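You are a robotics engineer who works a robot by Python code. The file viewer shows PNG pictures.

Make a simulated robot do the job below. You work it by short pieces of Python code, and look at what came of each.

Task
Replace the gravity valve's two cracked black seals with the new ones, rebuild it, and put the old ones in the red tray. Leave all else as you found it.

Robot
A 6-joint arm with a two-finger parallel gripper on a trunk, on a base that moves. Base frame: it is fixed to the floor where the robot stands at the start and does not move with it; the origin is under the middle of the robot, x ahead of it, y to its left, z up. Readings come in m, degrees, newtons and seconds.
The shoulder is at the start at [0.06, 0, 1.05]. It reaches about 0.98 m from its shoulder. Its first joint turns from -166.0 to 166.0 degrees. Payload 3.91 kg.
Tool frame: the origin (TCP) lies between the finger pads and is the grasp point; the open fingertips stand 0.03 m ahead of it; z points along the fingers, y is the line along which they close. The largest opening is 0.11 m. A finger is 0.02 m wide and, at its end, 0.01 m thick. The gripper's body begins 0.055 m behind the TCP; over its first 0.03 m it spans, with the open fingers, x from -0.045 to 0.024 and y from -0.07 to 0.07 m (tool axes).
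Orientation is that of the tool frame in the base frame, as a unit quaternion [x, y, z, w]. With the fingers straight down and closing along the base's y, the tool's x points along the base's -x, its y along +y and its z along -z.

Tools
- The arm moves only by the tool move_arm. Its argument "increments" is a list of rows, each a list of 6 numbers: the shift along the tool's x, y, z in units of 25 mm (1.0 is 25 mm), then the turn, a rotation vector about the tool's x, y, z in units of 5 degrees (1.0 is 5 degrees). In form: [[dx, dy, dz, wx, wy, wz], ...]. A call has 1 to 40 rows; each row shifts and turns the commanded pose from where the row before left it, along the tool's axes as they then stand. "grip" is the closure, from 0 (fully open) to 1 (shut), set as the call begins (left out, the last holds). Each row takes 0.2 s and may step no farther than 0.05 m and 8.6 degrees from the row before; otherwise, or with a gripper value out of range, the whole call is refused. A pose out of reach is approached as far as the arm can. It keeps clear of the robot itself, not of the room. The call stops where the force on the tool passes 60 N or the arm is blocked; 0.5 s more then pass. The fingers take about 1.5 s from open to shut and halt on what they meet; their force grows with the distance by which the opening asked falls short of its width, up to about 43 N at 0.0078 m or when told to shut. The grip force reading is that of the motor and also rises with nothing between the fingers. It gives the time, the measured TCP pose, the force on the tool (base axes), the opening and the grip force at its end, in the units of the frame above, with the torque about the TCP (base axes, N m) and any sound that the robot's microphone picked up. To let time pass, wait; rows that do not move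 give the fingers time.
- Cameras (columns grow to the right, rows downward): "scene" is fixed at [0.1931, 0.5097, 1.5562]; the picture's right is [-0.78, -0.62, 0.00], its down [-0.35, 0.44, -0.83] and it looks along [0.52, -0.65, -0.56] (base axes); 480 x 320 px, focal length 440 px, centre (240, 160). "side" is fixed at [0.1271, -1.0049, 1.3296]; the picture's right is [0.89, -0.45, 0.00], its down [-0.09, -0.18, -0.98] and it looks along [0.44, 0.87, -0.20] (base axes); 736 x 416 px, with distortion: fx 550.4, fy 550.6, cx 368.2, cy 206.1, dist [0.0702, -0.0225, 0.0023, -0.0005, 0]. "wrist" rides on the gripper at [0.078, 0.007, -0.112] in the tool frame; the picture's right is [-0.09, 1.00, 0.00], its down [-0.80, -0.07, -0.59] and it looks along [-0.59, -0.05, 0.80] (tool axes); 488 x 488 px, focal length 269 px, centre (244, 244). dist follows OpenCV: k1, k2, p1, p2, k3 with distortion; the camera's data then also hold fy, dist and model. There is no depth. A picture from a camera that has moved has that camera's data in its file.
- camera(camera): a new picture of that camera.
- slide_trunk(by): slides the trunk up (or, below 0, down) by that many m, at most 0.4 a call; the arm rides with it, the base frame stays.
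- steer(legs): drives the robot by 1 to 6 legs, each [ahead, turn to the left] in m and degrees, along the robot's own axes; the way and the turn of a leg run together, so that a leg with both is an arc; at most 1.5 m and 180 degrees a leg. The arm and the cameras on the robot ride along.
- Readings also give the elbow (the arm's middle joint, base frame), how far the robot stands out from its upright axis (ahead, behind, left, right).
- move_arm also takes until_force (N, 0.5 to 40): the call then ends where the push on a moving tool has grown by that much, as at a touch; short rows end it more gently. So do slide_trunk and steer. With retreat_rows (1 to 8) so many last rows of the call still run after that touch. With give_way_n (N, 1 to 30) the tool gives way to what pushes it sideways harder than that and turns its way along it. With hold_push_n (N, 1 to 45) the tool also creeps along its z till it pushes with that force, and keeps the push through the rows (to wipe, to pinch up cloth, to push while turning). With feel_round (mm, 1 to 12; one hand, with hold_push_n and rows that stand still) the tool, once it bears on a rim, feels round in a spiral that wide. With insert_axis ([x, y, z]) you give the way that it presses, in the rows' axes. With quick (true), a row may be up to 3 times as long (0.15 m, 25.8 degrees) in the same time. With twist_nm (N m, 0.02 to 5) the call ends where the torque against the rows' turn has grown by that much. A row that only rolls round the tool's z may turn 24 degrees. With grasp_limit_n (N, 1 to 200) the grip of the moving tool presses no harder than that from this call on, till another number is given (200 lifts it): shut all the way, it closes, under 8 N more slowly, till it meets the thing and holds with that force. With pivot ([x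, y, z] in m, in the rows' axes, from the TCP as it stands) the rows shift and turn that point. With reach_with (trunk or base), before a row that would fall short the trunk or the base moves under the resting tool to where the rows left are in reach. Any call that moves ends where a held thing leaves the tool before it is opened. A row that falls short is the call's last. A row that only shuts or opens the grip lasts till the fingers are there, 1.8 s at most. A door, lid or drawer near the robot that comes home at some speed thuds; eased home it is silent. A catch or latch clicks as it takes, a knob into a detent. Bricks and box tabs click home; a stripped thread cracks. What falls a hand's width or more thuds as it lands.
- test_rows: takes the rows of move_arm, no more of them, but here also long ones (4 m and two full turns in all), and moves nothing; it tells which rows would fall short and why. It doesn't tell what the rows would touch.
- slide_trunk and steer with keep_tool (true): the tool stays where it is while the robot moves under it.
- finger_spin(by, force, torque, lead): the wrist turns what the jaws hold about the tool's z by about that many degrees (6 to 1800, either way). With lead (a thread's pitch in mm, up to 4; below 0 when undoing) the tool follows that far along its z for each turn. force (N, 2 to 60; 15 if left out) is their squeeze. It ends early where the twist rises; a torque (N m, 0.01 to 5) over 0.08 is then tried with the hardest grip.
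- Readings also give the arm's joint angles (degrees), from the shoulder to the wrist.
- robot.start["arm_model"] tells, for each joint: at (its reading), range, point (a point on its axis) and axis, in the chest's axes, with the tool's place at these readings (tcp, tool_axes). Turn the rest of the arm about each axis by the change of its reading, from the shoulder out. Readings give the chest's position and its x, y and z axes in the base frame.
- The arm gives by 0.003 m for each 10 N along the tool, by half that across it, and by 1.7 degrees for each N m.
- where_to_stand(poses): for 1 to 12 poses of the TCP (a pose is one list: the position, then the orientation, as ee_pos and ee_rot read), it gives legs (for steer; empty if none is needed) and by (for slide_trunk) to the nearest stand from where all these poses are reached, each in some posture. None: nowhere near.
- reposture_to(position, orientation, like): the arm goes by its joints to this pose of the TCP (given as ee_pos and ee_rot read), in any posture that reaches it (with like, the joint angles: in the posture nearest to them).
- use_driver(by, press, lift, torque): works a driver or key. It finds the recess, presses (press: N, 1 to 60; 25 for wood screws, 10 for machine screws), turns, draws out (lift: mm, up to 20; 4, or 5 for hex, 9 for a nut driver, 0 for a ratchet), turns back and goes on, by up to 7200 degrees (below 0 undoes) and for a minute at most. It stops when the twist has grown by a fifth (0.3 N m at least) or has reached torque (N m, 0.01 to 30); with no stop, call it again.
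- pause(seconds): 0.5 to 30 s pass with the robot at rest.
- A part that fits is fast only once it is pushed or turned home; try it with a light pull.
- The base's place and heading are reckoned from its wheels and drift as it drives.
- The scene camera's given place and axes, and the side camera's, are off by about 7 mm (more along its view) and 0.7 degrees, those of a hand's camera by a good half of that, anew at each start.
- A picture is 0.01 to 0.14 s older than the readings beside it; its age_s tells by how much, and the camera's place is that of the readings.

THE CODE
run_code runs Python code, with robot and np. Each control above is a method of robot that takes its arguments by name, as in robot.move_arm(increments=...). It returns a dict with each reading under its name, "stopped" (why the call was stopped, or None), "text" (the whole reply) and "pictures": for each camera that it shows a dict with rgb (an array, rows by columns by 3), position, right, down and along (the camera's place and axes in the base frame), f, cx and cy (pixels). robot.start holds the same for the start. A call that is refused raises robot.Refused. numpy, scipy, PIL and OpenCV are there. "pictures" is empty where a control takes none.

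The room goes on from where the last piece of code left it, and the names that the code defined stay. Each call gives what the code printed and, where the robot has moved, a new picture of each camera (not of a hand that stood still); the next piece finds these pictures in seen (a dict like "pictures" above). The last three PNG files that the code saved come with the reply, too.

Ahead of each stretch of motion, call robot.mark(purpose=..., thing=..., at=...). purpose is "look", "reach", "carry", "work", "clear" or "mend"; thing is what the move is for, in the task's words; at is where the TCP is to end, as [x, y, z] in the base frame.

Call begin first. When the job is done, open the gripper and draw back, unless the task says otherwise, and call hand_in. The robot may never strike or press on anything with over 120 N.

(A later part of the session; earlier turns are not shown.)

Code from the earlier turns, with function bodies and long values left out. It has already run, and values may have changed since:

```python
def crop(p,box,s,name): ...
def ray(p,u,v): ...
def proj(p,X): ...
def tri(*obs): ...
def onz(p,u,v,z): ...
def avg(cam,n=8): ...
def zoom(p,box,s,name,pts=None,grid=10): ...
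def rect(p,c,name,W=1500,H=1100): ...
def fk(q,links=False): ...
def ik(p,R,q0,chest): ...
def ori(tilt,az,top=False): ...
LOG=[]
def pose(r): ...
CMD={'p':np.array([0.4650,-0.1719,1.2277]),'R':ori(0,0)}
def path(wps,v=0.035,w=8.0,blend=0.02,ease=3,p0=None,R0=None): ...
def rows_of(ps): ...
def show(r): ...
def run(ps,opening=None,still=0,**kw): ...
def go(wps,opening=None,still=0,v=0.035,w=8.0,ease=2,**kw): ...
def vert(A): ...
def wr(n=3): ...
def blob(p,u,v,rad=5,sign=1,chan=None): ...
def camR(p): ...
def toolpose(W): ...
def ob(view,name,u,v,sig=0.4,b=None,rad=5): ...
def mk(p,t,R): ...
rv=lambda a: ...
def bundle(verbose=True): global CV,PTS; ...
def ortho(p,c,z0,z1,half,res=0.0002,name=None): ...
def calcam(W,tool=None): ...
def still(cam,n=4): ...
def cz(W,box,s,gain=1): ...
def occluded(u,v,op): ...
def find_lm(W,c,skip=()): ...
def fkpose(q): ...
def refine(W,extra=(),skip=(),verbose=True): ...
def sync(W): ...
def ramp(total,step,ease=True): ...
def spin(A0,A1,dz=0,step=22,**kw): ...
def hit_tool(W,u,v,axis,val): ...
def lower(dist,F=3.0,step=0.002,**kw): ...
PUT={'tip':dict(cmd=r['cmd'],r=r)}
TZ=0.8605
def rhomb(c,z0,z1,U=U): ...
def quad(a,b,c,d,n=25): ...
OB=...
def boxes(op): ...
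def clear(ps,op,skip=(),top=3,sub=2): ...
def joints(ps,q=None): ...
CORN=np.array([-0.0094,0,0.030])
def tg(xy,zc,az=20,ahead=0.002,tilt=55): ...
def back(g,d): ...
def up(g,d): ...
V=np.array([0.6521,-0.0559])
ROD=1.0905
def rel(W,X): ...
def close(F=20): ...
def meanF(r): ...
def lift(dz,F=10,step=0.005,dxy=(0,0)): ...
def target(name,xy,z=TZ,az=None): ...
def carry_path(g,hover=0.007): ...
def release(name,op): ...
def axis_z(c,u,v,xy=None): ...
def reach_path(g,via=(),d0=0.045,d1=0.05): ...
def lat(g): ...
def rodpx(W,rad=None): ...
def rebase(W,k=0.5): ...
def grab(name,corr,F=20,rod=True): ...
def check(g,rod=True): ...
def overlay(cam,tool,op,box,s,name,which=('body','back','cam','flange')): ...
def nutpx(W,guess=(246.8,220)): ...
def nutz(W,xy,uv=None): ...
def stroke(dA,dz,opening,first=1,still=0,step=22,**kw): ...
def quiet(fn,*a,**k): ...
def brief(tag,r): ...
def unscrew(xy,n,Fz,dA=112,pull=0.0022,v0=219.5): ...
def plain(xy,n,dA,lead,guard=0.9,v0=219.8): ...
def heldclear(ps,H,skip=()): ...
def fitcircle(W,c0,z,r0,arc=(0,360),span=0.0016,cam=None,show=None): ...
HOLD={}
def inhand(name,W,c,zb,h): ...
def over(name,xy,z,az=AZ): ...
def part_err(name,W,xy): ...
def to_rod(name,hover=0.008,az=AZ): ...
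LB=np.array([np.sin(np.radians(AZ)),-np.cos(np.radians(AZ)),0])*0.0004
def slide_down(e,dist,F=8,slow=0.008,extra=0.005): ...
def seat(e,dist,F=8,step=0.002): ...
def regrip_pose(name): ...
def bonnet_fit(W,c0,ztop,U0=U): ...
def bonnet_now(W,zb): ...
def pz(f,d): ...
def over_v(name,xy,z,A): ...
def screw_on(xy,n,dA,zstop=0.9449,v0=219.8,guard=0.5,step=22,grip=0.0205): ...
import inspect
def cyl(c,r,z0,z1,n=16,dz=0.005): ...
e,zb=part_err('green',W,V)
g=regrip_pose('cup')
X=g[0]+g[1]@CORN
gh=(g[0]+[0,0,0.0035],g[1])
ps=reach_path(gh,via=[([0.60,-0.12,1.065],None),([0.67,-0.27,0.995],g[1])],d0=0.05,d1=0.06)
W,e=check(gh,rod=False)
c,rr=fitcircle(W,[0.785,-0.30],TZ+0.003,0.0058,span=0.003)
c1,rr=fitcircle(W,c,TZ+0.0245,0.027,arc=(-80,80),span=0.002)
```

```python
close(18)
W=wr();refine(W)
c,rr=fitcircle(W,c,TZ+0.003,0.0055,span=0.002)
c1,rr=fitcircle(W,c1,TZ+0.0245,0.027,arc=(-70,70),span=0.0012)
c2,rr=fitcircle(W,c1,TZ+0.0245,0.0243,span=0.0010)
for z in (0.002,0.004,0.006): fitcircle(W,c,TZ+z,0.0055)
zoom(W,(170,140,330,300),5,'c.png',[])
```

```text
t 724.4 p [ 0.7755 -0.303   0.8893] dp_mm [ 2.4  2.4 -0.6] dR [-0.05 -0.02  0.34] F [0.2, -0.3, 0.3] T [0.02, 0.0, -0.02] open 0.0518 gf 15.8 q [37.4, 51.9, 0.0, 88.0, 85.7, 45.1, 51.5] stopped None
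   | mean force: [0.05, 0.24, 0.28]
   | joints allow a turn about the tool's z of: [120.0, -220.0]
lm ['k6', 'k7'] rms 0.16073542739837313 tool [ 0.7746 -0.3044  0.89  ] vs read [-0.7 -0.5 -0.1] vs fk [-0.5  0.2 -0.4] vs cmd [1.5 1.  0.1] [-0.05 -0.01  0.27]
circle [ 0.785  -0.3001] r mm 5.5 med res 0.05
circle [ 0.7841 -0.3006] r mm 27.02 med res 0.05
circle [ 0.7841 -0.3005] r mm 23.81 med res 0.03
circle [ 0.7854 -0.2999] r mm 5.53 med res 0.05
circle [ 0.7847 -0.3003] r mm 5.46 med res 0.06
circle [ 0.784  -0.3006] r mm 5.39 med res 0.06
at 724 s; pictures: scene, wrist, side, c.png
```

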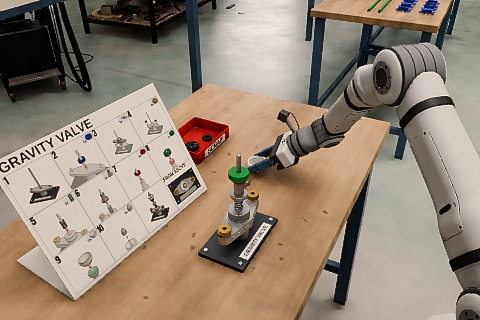

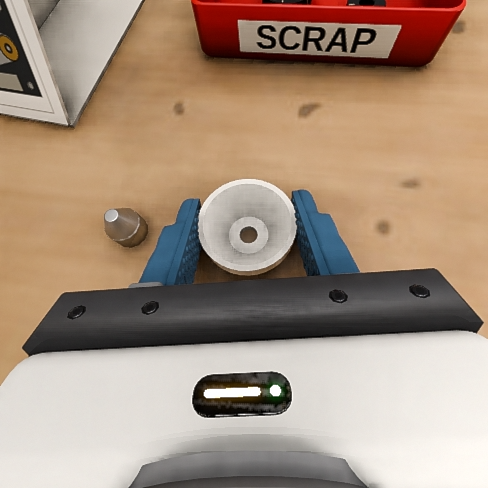

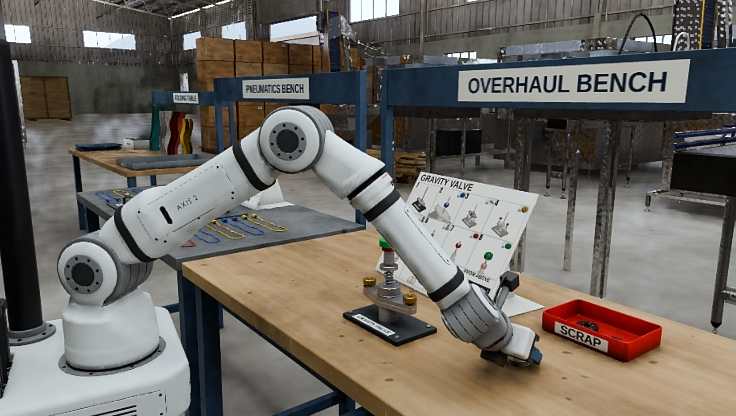

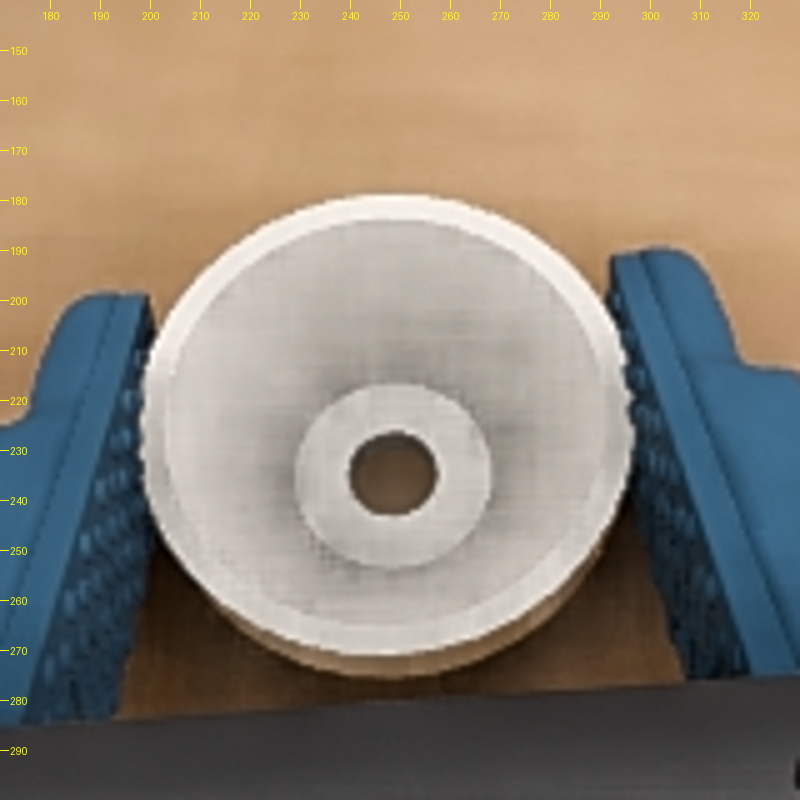

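```python
c=np.array([0.7843,-0.3005])
inhand('cup',W,c,TZ,0.0245)
del OB['cup']
g,ps=to_rod('cup',hover=0.009)
clear(ps,0.052);joints(ps)
for p,R in ps: 
    X=p+R@HOLD['cup']['b']; print(X.round(3), round(np.linalg.norm(X[:2]-V),3), round(np.linalg.norm(X[:2]-[0.7645,-0.226]),3))
```

```text
cup bottom in tool [-0.0182  0.0001  0.0255]
clear [('table_f', np.float64(5.9), 'ftip1', 0), ('table', np.float64(21.4), 'fing1', 0), ('rod', np.float64(22.1), 'ftip-1', 13), ('tip', np.float64(27.8), 'fing-1', 0), ('green', np.float64(61.5), 'ftip1', 16)] rows 17
q min [19.  2.  0. 88. 76. 33. 52.] max [ 38.  51.   0. 126.  86.  45.  75.] end [ 19.   2.   0. 126.  83.  33.  72.] maxstep 5.0 err 0.0
[ 0.783 -0.302  0.864] 0.278 0.078
[ 0.783 -0.302  0.875] 0.278 0.078
[ 0.782 -0.301  0.892] 0.277 0.077
[ 0.779 -0.294  0.915] 0.27 0.07
[ 0.771 -0.28   0.941] 0.254 0.054
[ 0.76  -0.259  0.97 ] 0.23 0.033
[ 0.748 -0.235  1.   ] 0.203 0.019
[ 0.735 -0.212  1.029] 0.177 0.032
[ 0.723 -0.189  1.059] 0.151 0.056
[ 0.71  -0.165  1.084] 0.123 0.082
[ 0.696 -0.138  1.1  ] 0.094 0.111
[ 0.682 -0.111  1.108] 0.063 0.142
[ 0.669 -0.088  1.109] 0.036 0.168
[ 0.66  -0.071  1.107] 0.017 0.186
[ 0.655 -0.062  1.104] 0.007 0.197
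[ 0.653 -0.058  1.102] 0.002 0.202
[ 0.652 -0.056  1.102] 0.0 0.204
at 724 s; pictures: none, as the robot has not moved
```

```python
robot.mark(purpose='carry',thing='white cup',at=[float(g[0][0]),float(g[0][1]),float(g[0][2]-(ROD+0.009-1.0445))])
run(ps)
W=wr();refine(W);e,zb=part_err('cup',W,V)
print(proj(W['cam'],np.array([[*V,ROD],[*V,zb+0.0055],[*V,zb]])))
cc,rr=fitcircle(W,V+e[:2],zb+0.0052,0.0055)
cc1,rr=fitcircle(W,V+e[:2],zb+0.0245,0.0238)
zoom(W,(190,170,310,290),7,'c.png',[])
```

```text
t 728.2 p [ 0.6444 -0.0586  1.1306] dp_mm [ 2.1  1.1 -0.4] dR [-0.05 -0.02  0.34] F [-0.6, 0.0, -0.7] T [-0.02, 0.03, 0.0] open 0.0519 gf 15.7 q [19.2, 2.7, 0.0, 125.6, 82.5, 33.2, 71.9] stopped None
   | joints allow a turn about the tool's z of: [100.0, -240.0]
lm ['k4', 'k5', 'k6', 'k7'] rms 0.05455695216175424 tool [ 0.6437 -0.0593  1.1306] vs read [-0.6 -0.2 -0.2] vs fk [-0.  -0.9  0.6] vs cmd [ 1.3  0.4 -0.5] [-0.11  0.03  0.29]
cup bottom at [ 0.6534 -0.0555  1.101 ] xy err mm [1.3 0.4] lean deg [0.04 0.06]
[[249.9089 245.2059]
 [248.5473 236.6846]
 [249.0424 239.7833]]
circle [ 0.6534 -0.0555] r mm 5.44 med res 0.06
circle [ 0.6532 -0.0555] r mm 23.81 med res 0.03
at 728 s; pictures: scene, wrist, side, c.png
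```

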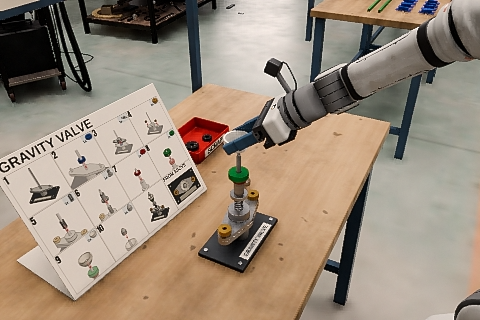

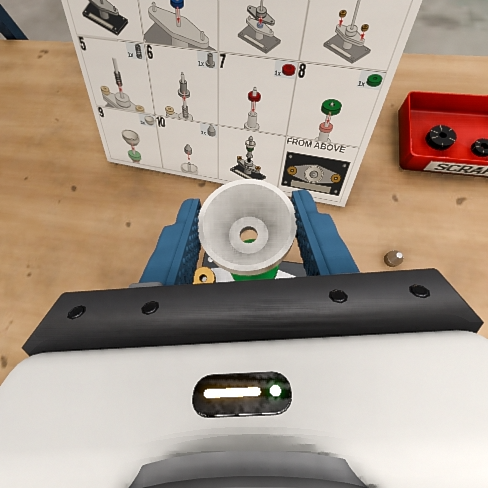

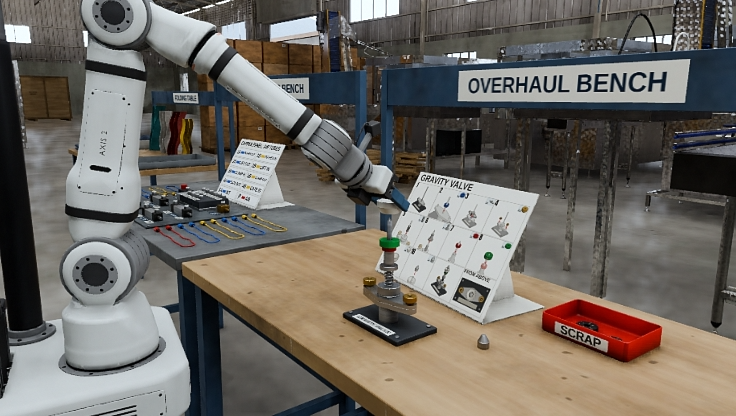

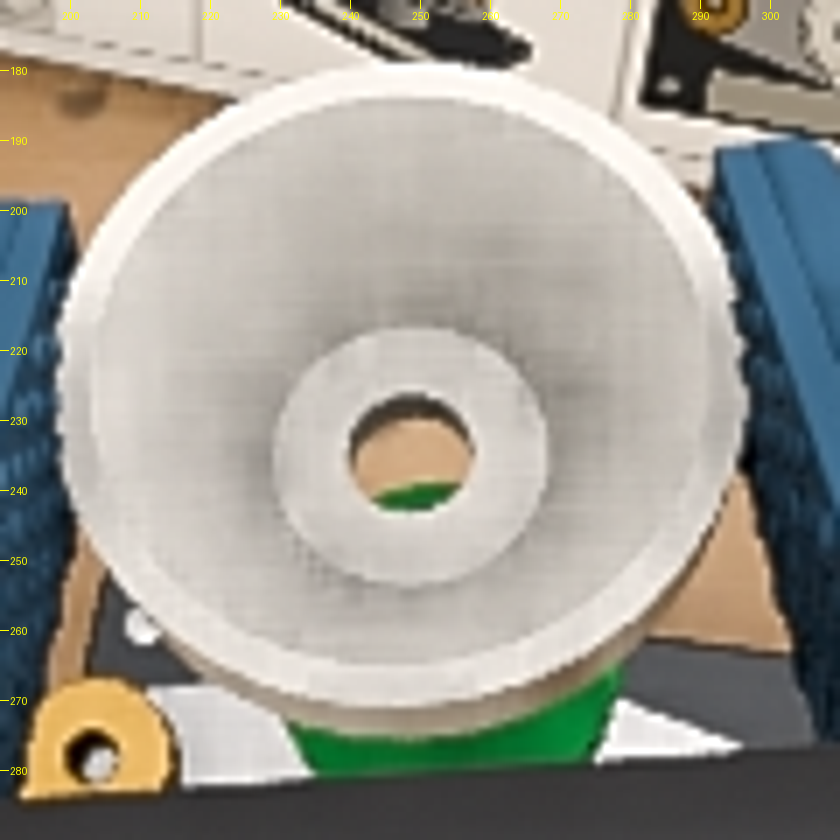

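```python
rebase(W,1.0)
e=np.array([*(0.5*(cc+cc1)-V),0]);print(e)
r=slide_down(e*0.95-LB*0.3, zb-1.0445, 8, extra=0.004)
W=wr();refine(W);e,zb=part_err('cup',W,V)
zoom(W,(170,140,330,300),5,'c.png',[])
```

```text
[0.0012 0.0004 0.    ]
t 732.4 p [ 0.641  -0.0599  1.0739] dp_mm [-1.6 -0.1  3.9] dR [ 0.15 -0.24  0.29] F [-0.1, 0.2, 1.4] T [-0.05, -0.02, 0.04] open 0.0519 gf 15.7 q [19.5, 7.9, 0.0, 130.0, 97.3, 33.5, 54.2] stopped stopped in row 15: the force on the tool changed by as much as was asked; the commanded pose now lies on the row's line, as far along as the tool got
   | joints allow a turn about the tool's z of: [120.0, -220.0]
   | stopped in row 15: the force on the tool changed by as much as was asked; the commanded pose now lies on the row's line, as far along as the tool got
   rows 15
lm ['k4', 'k5', 'k6'] rms 0.10766896370151723 tool [ 0.6416 -0.0599  1.0746] vs read [-0.2 -0.4  0.3] vs fk [-0.1 -0.4  0.3] vs cmd [-0.9 -0.   0.5] [ 0.06 -0.24  0.3 ]
cup bottom at [ 0.6515 -0.056   1.0451] xy err mm [-0.6 -0.1] lean deg [-0.23 -0.11]
at 732 s; pictures: scene, wrist, side, c.png
```

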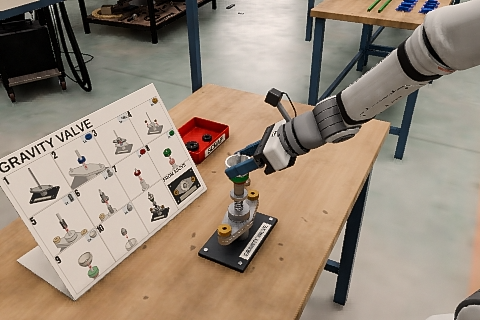

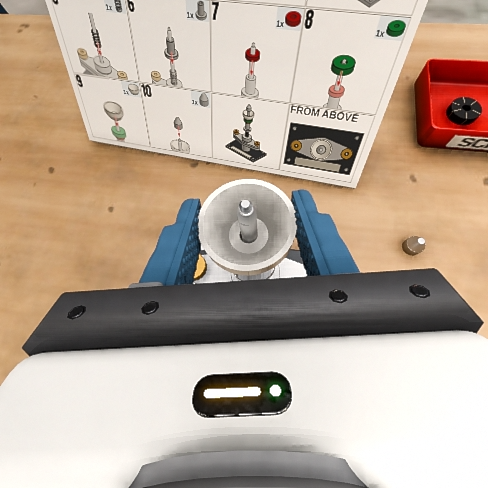

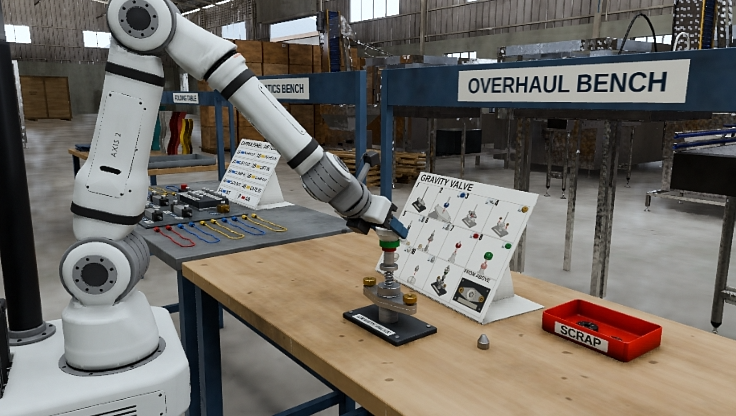

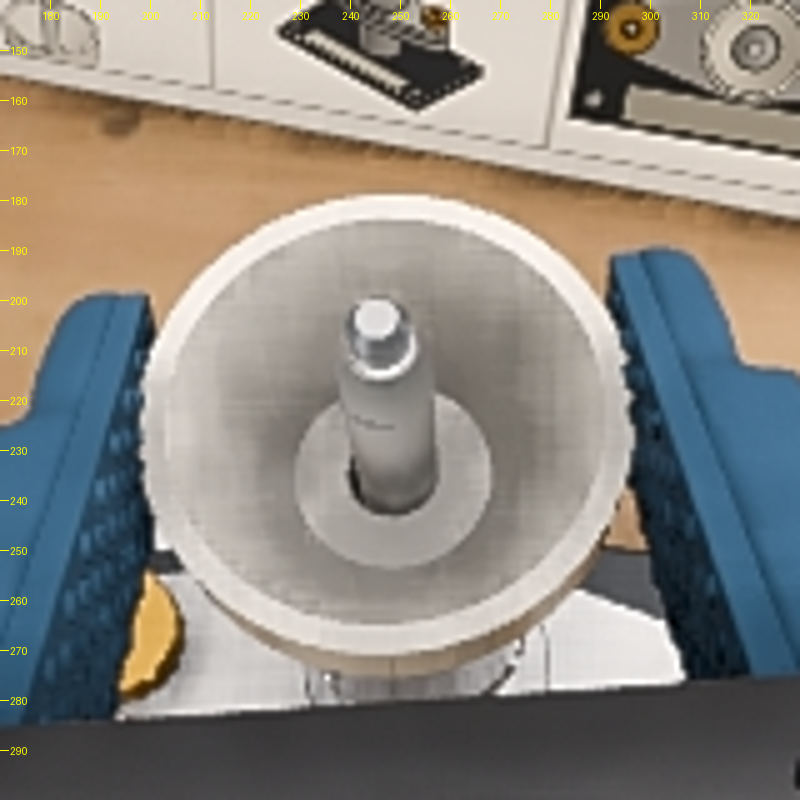

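```python
OB['cup']=np.r_[cyl(V,0.027,1.059,1.070),cyl(V,0.018,1.045,1.055)]
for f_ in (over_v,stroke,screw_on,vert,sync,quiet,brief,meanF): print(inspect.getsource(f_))
print(PUT['tip']['cmd'][0],PUT['tip']['W']['tool'][0],PUT['tip']['r']['joint angles'])
zoom(PUT['tip']['W'],(190,170,310,290),7,'t0.png',[])
zoom(PUT['tip']['Wh'],(190,170,310,290),7,'t1.png',[])
ct,rr=fitcircle(W,V,ROD,0.0022,span=0.001)
for i,r_ in enumerate(LOG[:60]):
    print(i,round(r_['time_s'],1),r_['ee_pos'],r_['joint angles'][-1],r_['opening'],r_['wrist_force'],r_['torque'][2],(r_['stopped'] or '')[:50])
```

```text
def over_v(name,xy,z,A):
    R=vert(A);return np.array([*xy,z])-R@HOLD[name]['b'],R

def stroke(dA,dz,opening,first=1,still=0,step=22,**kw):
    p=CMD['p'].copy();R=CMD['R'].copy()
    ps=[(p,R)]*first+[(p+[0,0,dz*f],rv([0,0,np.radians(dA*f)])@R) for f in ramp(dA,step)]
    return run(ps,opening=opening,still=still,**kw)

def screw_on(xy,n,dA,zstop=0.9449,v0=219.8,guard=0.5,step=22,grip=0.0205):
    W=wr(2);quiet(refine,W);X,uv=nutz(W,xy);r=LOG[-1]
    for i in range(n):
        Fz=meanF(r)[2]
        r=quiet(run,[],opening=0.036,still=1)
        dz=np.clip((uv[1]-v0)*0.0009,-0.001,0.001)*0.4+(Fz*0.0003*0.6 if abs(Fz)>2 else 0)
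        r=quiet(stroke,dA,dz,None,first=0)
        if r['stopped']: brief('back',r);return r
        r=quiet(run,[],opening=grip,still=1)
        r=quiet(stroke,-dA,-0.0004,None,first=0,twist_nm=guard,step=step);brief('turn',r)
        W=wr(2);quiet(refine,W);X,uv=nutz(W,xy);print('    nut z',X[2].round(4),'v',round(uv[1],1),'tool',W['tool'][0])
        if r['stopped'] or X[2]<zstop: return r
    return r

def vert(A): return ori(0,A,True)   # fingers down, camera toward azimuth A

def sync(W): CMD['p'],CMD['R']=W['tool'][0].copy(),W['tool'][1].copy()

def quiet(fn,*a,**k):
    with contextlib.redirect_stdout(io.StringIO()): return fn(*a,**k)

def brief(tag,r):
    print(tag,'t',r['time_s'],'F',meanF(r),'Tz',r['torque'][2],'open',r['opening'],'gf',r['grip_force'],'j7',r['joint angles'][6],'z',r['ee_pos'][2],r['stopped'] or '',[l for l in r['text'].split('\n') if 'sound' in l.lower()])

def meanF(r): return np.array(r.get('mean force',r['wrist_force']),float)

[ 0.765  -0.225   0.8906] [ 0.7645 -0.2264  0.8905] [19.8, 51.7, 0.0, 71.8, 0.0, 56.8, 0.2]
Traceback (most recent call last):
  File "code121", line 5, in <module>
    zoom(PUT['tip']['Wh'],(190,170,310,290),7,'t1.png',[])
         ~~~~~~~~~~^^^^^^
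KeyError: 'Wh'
at 732 s; pictures: t0.png
```

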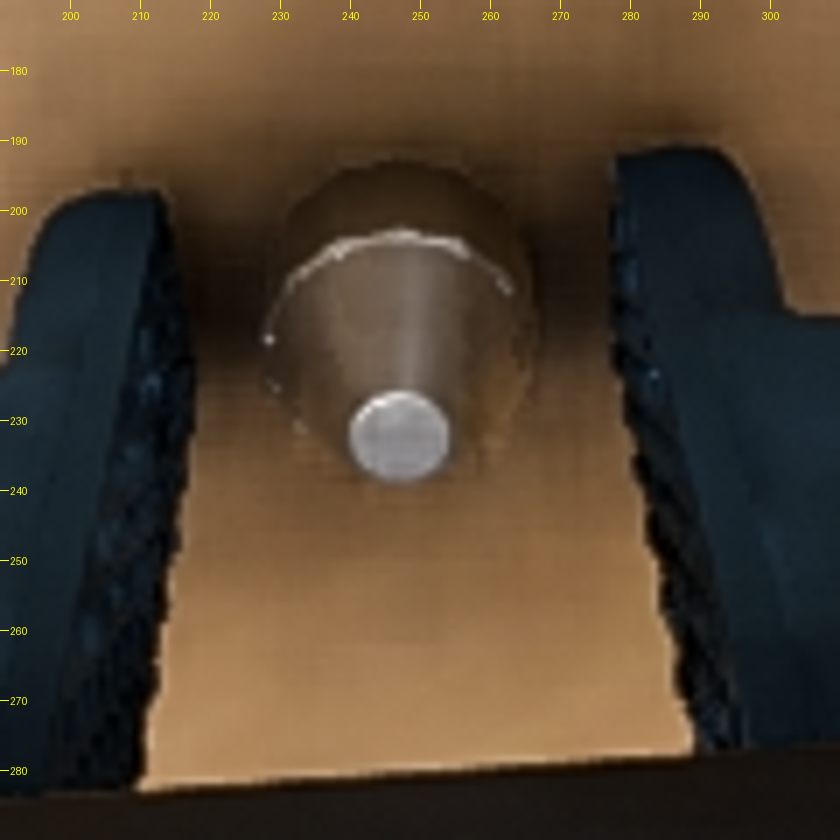

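```python
ct,rr=fitcircle(W,V,ROD,0.0022,span=0.001)
for i,r_ in enumerate(LOG[:50]):
    print(i,round(r_['time_s'],1),r_['ee_pos'],r_['joint angles'][-1],r_['opening'],r_['grip_force'],r_['wrist_force'],r_['torque'][2],(r_['stopped'] or '')[:50])
print([k for k in HOLD], HOLD['nutL']['b'] if 'nutL' in HOLD else None)
for k in HOLD: print(k,HOLD[k]['b'])
```

```text
circle [ 0.6515 -0.0567] r mm 2.04 med res 0.04
0 1.4 [0.4652, -0.1716, 1.2278] -27.9 0.11 0.0 [0.9, 0.6, 0.6] 0.0 
1 3.7 [0.5848, -0.0996, 1.2078] 47.2 0.0604 0.0 [0.0, 0.1, -0.1] 0.02 
2 6.2 [0.649, -0.0598, 1.1692] 113.4 0.0453 0.0 [0.7, 0.0, -0.1] -0.04 
3 7.6 [0.6505, -0.0555, 1.1148] 113.9 0.0365 0.0 [0.5, 0.1, 0.0] -0.03 
4 9.2 [0.6523, -0.0555, 1.1138] 113.9 0.021 25.3 [-0.8, -0.3, 1.4] 0.0 
5 10.5 [0.6524, -0.0556, 1.1165] 113.9 0.021 25.7 [-0.3, 0.1, 0.9] 0.04 stopped in row 4: the force on the tool changed by
6 13.0 [0.6523, -0.0554, 1.1162] 53.8 0.0199 25.0 [-2.7, 1.7, 0.6] -0.04 
7 15.5 [0.6524, -0.0558, 1.1166] -96.5 0.0199 25.0 [-2.9, -1.0, -3.9] 0.01 
8 17.4 [0.6525, -0.0558, 1.117] -96.2 0.0194 42.1 [-1.9, -0.9, -4.0] 0.01 stopped in row 7: the force on the tool changed by
9 58.4 [0.651, -0.0561, 1.117] -96.5 0.0319 0.0 [-0.2, -0.2, -0.4] 0.01 
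10 132.7 [0.6518, -0.0564, 1.1205] 10.1 0.0322 0.0 [-0.5, 0.4, -0.2] -0.02 
11 134.9 [0.6522, -0.056, 1.1207] 159.8 0.0322 0.0 [0.6, 0.3, 0.1] 0.01 
12 136.2 [0.6523, -0.0563, 1.1207] 159.7 0.0208 19.7 [1.1, 1.3, -0.3] -0.01 
13 139.9 [0.6523, -0.0546, 1.1222] -160.3 0.0208 20.7 [0.7, 0.3, -1.7] -0.01 
14 141.1 [0.6528, -0.0549, 1.1342] -160.2 0.0208 19.6 [0.9, 0.2, -0.5] 0.01 
15 146.7 [0.7671, -0.2244, 0.901] 0.4 0.0208 20.3 [-0.5, -0.3, -1.2] -0.01 
16 148.9 [0.7643, -0.2268, 0.8909] 0.2 0.0208 20.0 [-0.5, -0.2, 1.0] -0.01 stopped in row 8: the force on the tool changed by
17 149.5 [0.7643, -0.227, 0.8909] 0.2 0.0357 0.0 [-0.1, -1.5, 1.3] -0.03 
18 154.9 [0.5933, -0.0796, 1.1097] 63.6 0.0719 0.0 [0.1, 0.7, 0.8] 0.01 
19 156.5 [0.6401, -0.0605, 1.0708] 54.0 0.0719 0.0 [0.3, -0.3, 0.6] -0.02 
20 158.2 [0.6403, -0.0605, 1.0706] 53.9 0.0522 21.2 [-0.1, -0.6, -0.4] -0.01 
21 161.0 [0.6374, -0.0613, 1.1283] 71.5 0.0522 20.4 [0.1, 0.0, 0.3] -0.01 
22 164.4 [0.7734, -0.3053, 0.8965] 52.5 0.0522 20.4 [-0.2, 1.3, -0.6] 0.01 
23 166.3 [0.7728, -0.3054, 0.8862] 51.1 0.0522 20.7 [-0.1, 0.1, 1.9] -0.01 stopped in row 7: the force on the tool changed by
24 167.1 [0.773, -0.3054, 0.8857] 51.1 0.07 0.0 [0.4, 0.2, -0.2] -0.01 
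25 170.9 [0.64, -0.0623, 1.0634] 76.4 0.0596 0.1 [-0.4, -0.2, -0.4] -0.04 
26 173.4 [0.6377, -0.0615, 1.0613] 76.3 0.04 21.5 [0.2, 0.6, 0.1] 0.01 
27 176.6 [0.639, -0.0607, 1.1307] 96.8 0.04 20.7 [0.3, 0.4, 0.3] -0.03 
28 180.1 [0.9762, -0.2629, 0.9375] 129.7 0.04 21.0 [-0.5, 0.1, -0.4] -0.01 
29 181.3 [0.9818, -0.2641, 0.9001] 128.3 0.04 21.4 [-0.4, -0.4, -0.8] -0.03 
30 182.9 [0.982, -0.2632, 0.8941] 127.9 0.04 20.9 [-0.5, 0.1, 1.2] 0.0 stopped in row 6: the force on the tool changed by
31 183.6 [0.9823, -0.2631, 0.8936] 128.0 0.0523 0.1 [-0.6, 0.4, 0.4] 0.0 
32 188.1 [0.6385, -0.0632, 1.0544] 73.7 0.0465 0.1 [-0.6, -0.4, -0.9] -0.04 
33 189.6 [0.6389, -0.0613, 1.0532] 73.7 0.0287 16.1 [1.6, -0.7, 0.7] 0.02 
34 193.2 [0.6373, -0.0609, 1.1296] 96.9 0.0284 16.8 [0.6, -0.1, 0.2] -0.03 
35 196.3 [0.6781, -0.2288, 0.8994] 45.6 0.0284 16.8 [0.2, 0.1, 0.1] 0.02 
36 198.1 [0.6769, -0.2307, 0.889] 43.5 0.0284 16.9 [-0.2, 1.4, 0.8] -0.02 stopped in row 7: the force on the tool changed by
37 198.7 [0.6763, -0.2311, 0.8883] 43.5 0.0425 0.0 [0.0, -0.3, 0.1] -0.01 
38 201.9 [0.643, -0.0583, 1.0223] 62.3 0.0425 0.0 [-0.7, 0.3, 0.8] 0.0 
39 203.8 [0.6421, -0.0593, 1.0229] 62.5 0.0212 21.3 [0.5, -0.3, 0.0] 0.0 
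40 209.0 [0.6403, -0.0621, 1.1376] 99.3 0.0212 21.4 [-0.1, -0.2, -1.4] 0.01 
41 212.3 [0.7003, -0.2869, 0.9055] 55.6 0.0212 21.7 [0.2, 0.0, -1.0] -0.01 
42 213.8 [0.7023, -0.2861, 0.8998] 54.9 0.0212 21.5 [0.8, 0.3, -0.6] -0.03 stopped in row 5: the force on the tool changed by
43 214.4 [0.7025, -0.2862, 0.8996] 54.9 0.0397 0.0 [-1.2, 0.0, -0.1] 0.0 
44 217.9 [0.6388, -0.0611, 0.9801] 42.7 0.0381 0.1 [-0.3, -0.1, -0.1] 0.01 
45 219.7 [0.6406, -0.0595, 0.9811] 42.8 0.019 11.9 [0.1, 1.1, 1.7] 0.02 
46 226.3 [0.6391, -0.0604, 1.1339] 93.7 0.0184 12.4 [-0.2, 0.2, -0.3] -0.01 
47 229.7 [0.7199, -0.347, 0.9004] 60.7 0.0184 12.9 [0.9, 0.4, 0.9] -0.02 
48 231.5 [0.7194, -0.3473, 0.8932] 59.5 0.0184 12.6 [0.1, 0.4, 1.8] 0.0 stopped in row 6: the force on the tool changed by
49 232.0 [0.7195, -0.3472, 0.8928] 59.5 0.0365 0.0 [-0.6, 0.7, -0.9] 0.02 
['blue', 'bonnet', 'nR', 'nL', 'spring', 'sleeve', 'red', 'green', 'cup'] None
blue [-0.0119  0.0002  0.0304]
bonnet [-0.0209  0.0001  0.0351]
nR [-0.0016  0.0001  0.0337]
nL [-0.0003  0.0001  0.0355]
spring [-0.0147  0.0001  0.0324]
sleeve [-0.0205  0.0001  0.0352]
red [-0.0108  0.0001  0.0301]
green [-0.0123  0.0002  0.0318]
cup [-0.0182  0.0001  0.0255]
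at 732 s; pictures: none, as the robot has not moved
```

```python
print(boxes(0.066))
TIP=np.array([0.7645,-0.2264])
gt=(np.array([*TIP,0.8925]),vert(160))
cur=(CMD['p'].copy(),CMD['R'].copy());b=back(cur,0.055)
def rollori(tilt,az,roll):  # tilted hand, rolled about its own axis
    return ori(tilt,az,True)@rv([0,0,np.radians(-roll)])
print(np.abs(rollori(0,22,138)-vert(160)).max())
wps=[(b[0]+[0,0,0.012],b[1],0.02),([0.625,-0.135,1.10],rollori(38,22,25)),([0.71,-0.215,1.03],rollori(16,22,80)),([0.76,-0.2264,0.955],rollori(2,22,128)),(gt[0]+[0,0,0.018],gt[1],0.02)]
ps=path(wps,v=0.042,w=8.3,ease=3)
clear(ps,0.066,top=5);Q=joints(ps);print(Q.round(0))
for p,R in ps: print(p.round(3))
print(robot.test_rows(increments=rows_of(ps))['text'])
```

```text
{'body': ([-0.024, -0.054, -0.107], [0.024, 0.054, -0.055]), 'back': ([-0.045, -0.022, -0.095], [-0.024, 0.022, -0.055]), 'flange': ([-0.036, -0.036, -0.17], [0.036, 0.036, -0.107]), 'cam': ([0.066, -0.02, -0.142], [0.106, 0.034, -0.102]), 'bracket': ([0.03, -0.015, -0.15], [0.07, 0.025, -0.117]), 'wrist': ([-0.05, -0.05, -0.255], [0.05, 0.05, -0.17]), 'ftip1': ([-0.01, 0.033, 0.003], [0.01, 0.0445, 0.03]), 'fing1': ([-0.01, 0.033, -0.055], [0.01, 0.052000000000000005, 0.003]), 'ftip-1': ([-0.01, -0.0445, 0.003], [0.01, -0.033, 0.03]), 'fing-1': ([-0.01, -0.052000000000000005, -0.055], [0.01, -0.033, 0.003])}
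1.6653345369377348e-16
clear [('cup', np.float64(5.9), 'ftip-1', 1), ('green', np.float64(14.5), 'ftip-1', 0), ('table_f', np.float64(20.0), 'ftip1', 25), ('tip', np.float64(21.0), 'ftip1', 24), ('rod', np.float64(26.8), 'ftip-1', 6), ('red', np.float64(26.9), 'ftip-1', 0), ('sleeve', np.float64(35.6), 'ftip-1', 0)] rows 26
q min [20.  1.  0. 72.  0. 33.  0.] max [ 26.  50.   0. 131.  97.  59.  71.] end [20. 50.  0. 72.  0. 58.  0.] maxstep 9.0 err 0.0
[[ 20.   7.   0. 130.  97.  33.  55.]
 [ 20.   6.   0. 130.  95.  34.  57.]
 [ 22.   4.   0. 131.  91.  34.  60.]
 [ 23.   2.   0. 131.  86.  35.  63.]
 [ 25.   1.   0. 130.  80.  36.  66.]
 [ 26.   2.   0. 127.  71.  37.  69.]
 [ 26.   4.   0. 123.  62.  37.  70.]
 [ 26.   6.   0. 120.  54.  38.  71.]
 [ 26.   9.   0. 116.  47.  39.  70.]
 [ 26.  12.   0. 112.  42.  41.  67.]
 [ 26.  15.   0. 109.  37.  43.  63.]
 [ 26.  18.   0. 105.  32.  45.  59.]
 [ 26.  21.   0. 101.  28.  46.  56.]
 [ 25.  24.   0.  97.  24.  48.  52.]
 [ 25.  27.   0.  94.  19.  49.  48.]
 [ 24.  30.   0.  90.  16.  50.  44.]
 [ 24.  32.   0.  87.  13.  52.  38.]
 [ 23.  35.   0.  85.  11.  54.  33.]
 [ 23.  38.   0.  82.   9.  56.  27.]
 [ 22.  40.   0.  79.   7.  57.  21.]
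 [ 21.  43.   0.  76.   4.  59.  16.]
 [ 21.  45.   0.  74.   3.  59.  10.]
 [ 20.  47.   0.  73.   1.  59.   6.]
 [ 20.  49.   0.  72.   0.  59.   3.]
 [ 20.  50.   0.  72.   0.  58.   1.]
 [ 20.  50.   0.  72.   0.  58.   0.]]
[ 0.64  -0.061  1.077]
[ 0.634 -0.063  1.083]
[ 0.623 -0.068  1.094]
[ 0.613 -0.074  1.106]
[ 0.608 -0.083  1.111]
[ 0.609 -0.096  1.112]
[ 0.615 -0.111  1.107]
[ 0.622 -0.126  1.102]
[ 0.631 -0.139  1.095]
[ 0.642 -0.151  1.086]
[ 0.653 -0.162  1.077]
[ 0.665 -0.173  1.067]
[ 0.676 -0.183  1.058]
[ 0.688 -0.194  1.048]
[ 0.699 -0.204  1.039]
[ 0.709 -0.212  1.028]
[ 0.718 -0.217  1.017]
[ 0.727 -0.219  1.005]
[ 0.735 -0.221  0.993]
[ 0.743 -0.222  0.981]
[ 0.75  -0.224  0.969]
[ 0.757 -0.226  0.955]
[ 0.761 -0.226  0.939]
[ 0.763 -0.226  0.924]
[ 0.764 -0.226  0.914]
[ 0.764 -0.226  0.91 ]
every row is in reach
at 732 s; pictures: scene, wrist, side
```

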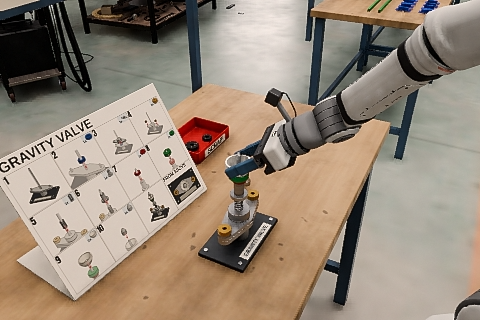

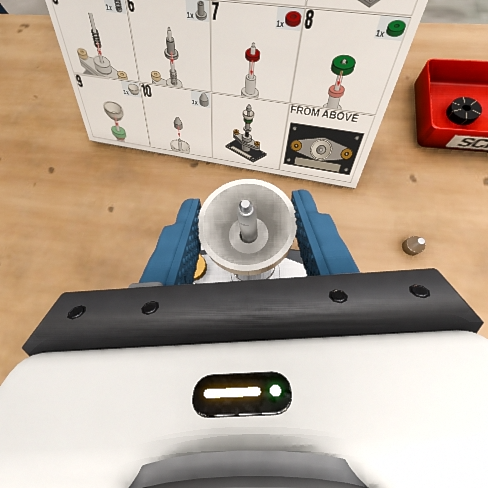

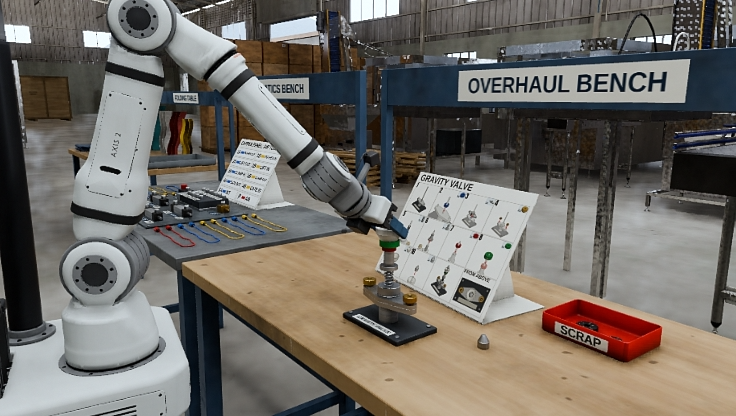

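```python
robot.mark(purpose='clear',thing='white cup',at=[float(x) for x in ps[3][0]])
run([],opening=0.070,still=1)
robot.mark(purpose='reach',thing='cone tip',at=[float(x) for x in gt[0]])
run(ps)
W=wr();refine(W)
TT=TZ+0.0245
print(proj(W['cam'],np.array([[*TIP,TT]])))
u,v=blob(W,*proj(W['cam'],np.array([[*TIP,TT]]))[0],rad=9);print(u,v,onz(W['cam'],u,v,TT))
u0,v0=blob(PUT['tip']['W'],247.1,232.3,rad=10);print(u0,v0,onz(PUT['tip']['W']['cam'],u0,v0,TT))
zoom(W,(190,150,310,270),7,'t.png',[])
```

```text
t 733.2 p [ 0.641  -0.0599  1.0737] dp_mm [-1.6 -0.1 -0.4] dR [ 0.02 -0.11  0.23] F [0.5, 0.2, -0.4] T [-0.04, -0.06, -0.04] open 0.0697 gf 0.3 q [19.5, 7.9, 0.0, 130.0, 97.4, 33.5, 54.1] stopped None
   | mean force: [0.01, 0.13, 0.53]
   | joints allow a turn about the tool's z of: [120.0, -220.0]
t 738.8 p [ 0.7639 -0.2255  0.911 ] dp_mm [-0.6  0.9  0.5] dR [ 0.11 -0.02 -0.04] F [-0.5, 0.2, 0.4] T [-0.01, -0.02, 0.01] open 0.0697 gf 0.1 q [19.8, 49.9, 0.0, 71.9, 0.1, 58.2, 0.1] stopped None
   | joints allow a turn about the tool's z of: [170.0, -170.0]
lm [] rms None tool [ 0.7635 -0.2257  0.9108] vs read [0. 0. 0.] vs fk [-0.8 -0.5  0.2] vs cmd [-1.   0.7  0.3] [ 0.15 -0.01 -0.02]
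[[245.9707 213.8307]]
246.1185857180719 214.4089077750988 [ 0.7649 -0.2265  0.885 ]
246.86042325125914 230.75139083496768 [ 0.764  -0.2261  0.885 ]
at 739 s; pictures: scene, wrist, side, t.png
```

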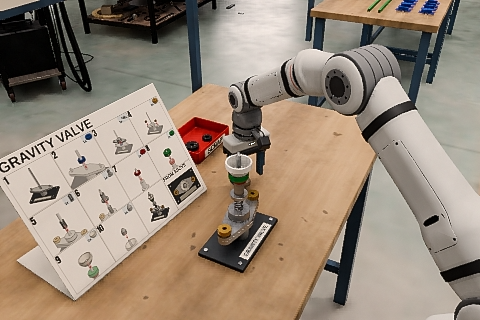

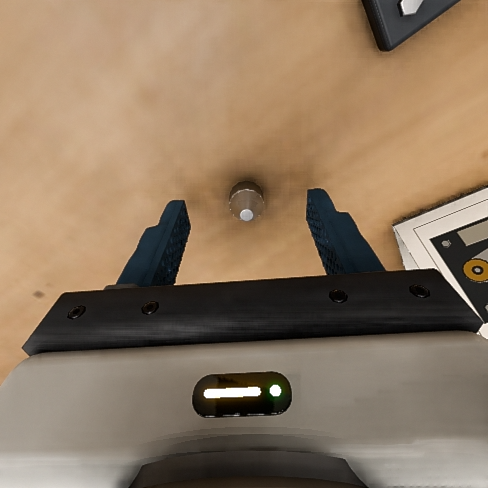

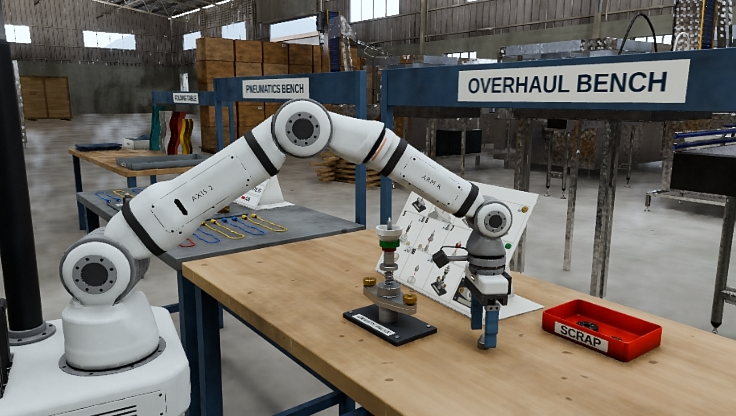

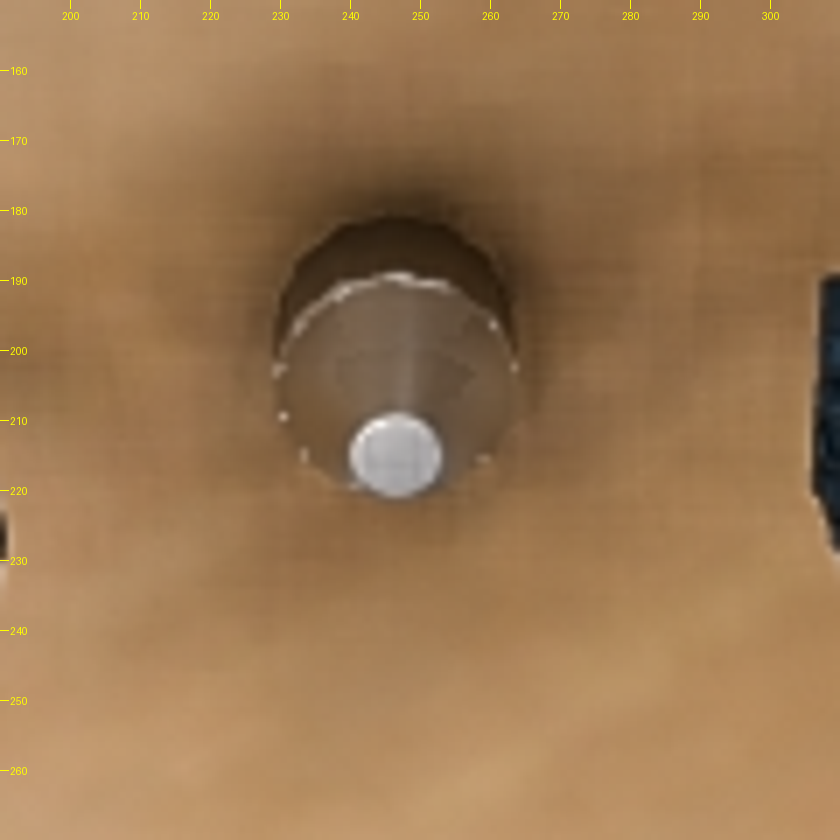

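```python
c,rr=fitcircle(W,TIP,TT,0.0037,span=0.0012)
c0,rr=fitcircle(PUT['tip']['W'],TIP,TT,0.0037,span=0.0012);print('old offset',(c0-PUT['tip']['W']['tool'][0][:2])*1000)
cb,rb=fitcircle(W,c,TZ,0.0105,arc=(-70,70),span=0.0012)
rebase(W,1.0)
p0=CMD['p'].copy();p1=np.array([*c,0.8925])
r=run([(p0+(p1-p0)*k,gt[1]) for k in (0.2,0.45,0.7,0.88,1.0)],opening=0.034,until_force=4)
W=wr();refine(W)
c,rr=fitcircle(W,c,TT,0.0037,span=0.0012)
print('tip in tool mm',W['tool'][1].T@(np.array([*c,TZ])-W['tool'][0])*1000)
zoom(W,(190,170,310,290),7,'t.png',[])
```

```text
circle [ 0.7654 -0.2264] r mm 3.84 med res 0.07
circle [ 0.7649 -0.2264] r mm 3.84 med res 0.08
old offset [ 0.4727 -0.0184]
circle [ 0.7654 -0.2262] r mm 11.05 med res 0.07
t 740.3 p [ 0.767  -0.2263  0.8922] dp_mm [ 1.6  0.1 -0.3] dR [0.13 0.09 0.08] F [0.3, 0.5, 0.1] T [0.0, 0.0, 0.01] open 0.0459 gf 0.1 q [19.8, 51.8, 0.0, 71.4, 0.1, 57.0, 0.1] stopped None
   | joints allow a turn about the tool's z of: [170.0, -170.0]
lm [] rms None tool [ 0.766  -0.2265  0.8915] vs read [0. 0. 0.] vs fk [-0.8 -0.4  0. ] vs cmd [ 0.6 -0.  -1. ] [0.15 0.11 0.03]
circle [ 0.7648 -0.2258] r mm 3.84 med res 0.08
tip in tool mm [ 1.2797  0.2135 30.9734]
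at 740 s; pictures: scene, wrist, side, t.png
```

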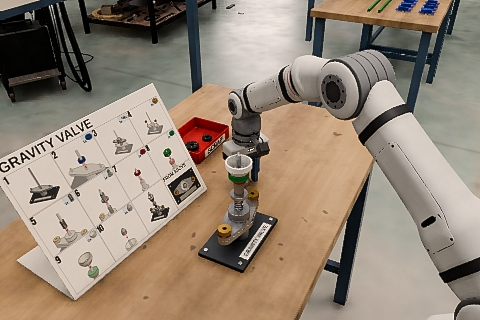

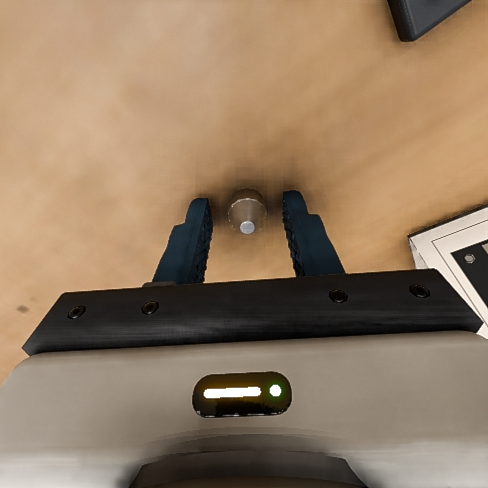

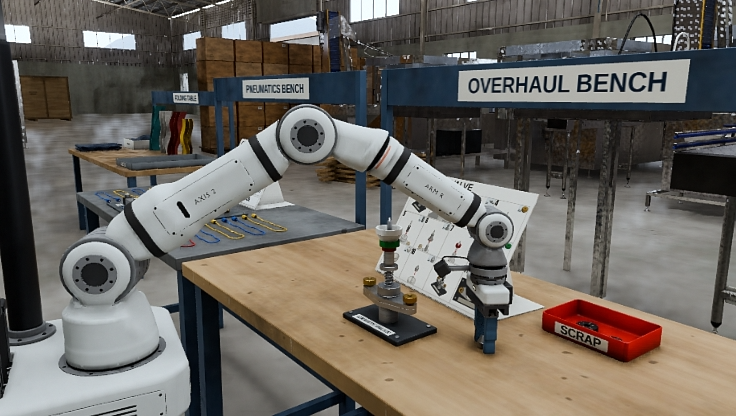

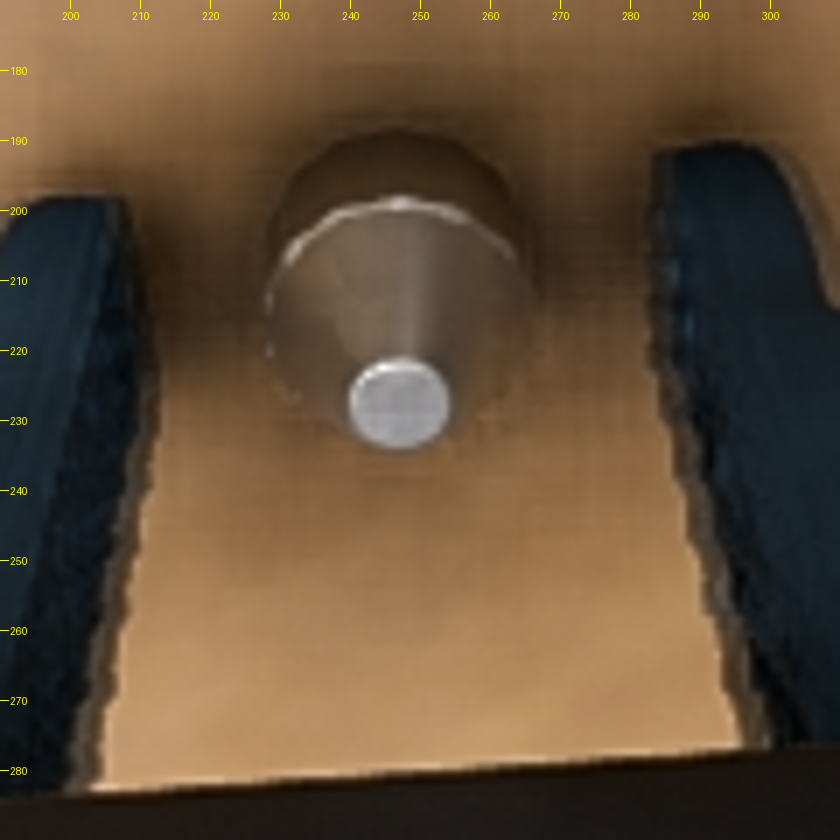

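```python
p0=CMD['p'].copy();R0=CMD['R'].copy()
r=run([(p0+R0[:,0]*0.0008+[0,0,0.0003],R0)],opening=0,still=1,grasp_limit_n=22)
W=wr();refine(W)
c,rr=fitcircle(W,c,TT,0.0037,span=0.0012)
print('tip in tool mm',W['tool'][1].T@(np.array([*c,TZ])-W['tool'][0])*1000)
zoom(W,(190,170,310,290),7,'t.png',[])
from PIL import Image
Image.fromarray(np.hstack([PUT['tip']['W']['rgb'],W['rgb']])).resize((1952,976)).save('cmp.png')
```

```text
t 741.9 p [ 0.7646 -0.226   0.8927] dp_mm [-0.1  0.2 -0.1] dR [0.13 0.09 0.08] F [-0.5, -0.2, 0.5] T [-0.03, 0.0, 0.01] open 0.0209 gf 20.9 q [19.8, 51.6, 0.0, 71.6, 0.1, 56.9, 0.1] stopped None
   | joints allow a turn about the tool's z of: [170.0, -170.0]
lm [] rms None tool [ 0.7649 -0.2259  0.8921] vs read [0. 0. 0.] vs fk [-1.5  0.  -0.5] vs cmd [ 0.3  0.3 -0.7] [0.18 0.13 0.04]
circle [ 0.7651 -0.2259] r mm 3.78 med res 0.06
tip in tool mm [-0.2449 -0.0034 31.6456]
at 742 s; pictures: scene, wrist, side, t.png, cmp.png
```

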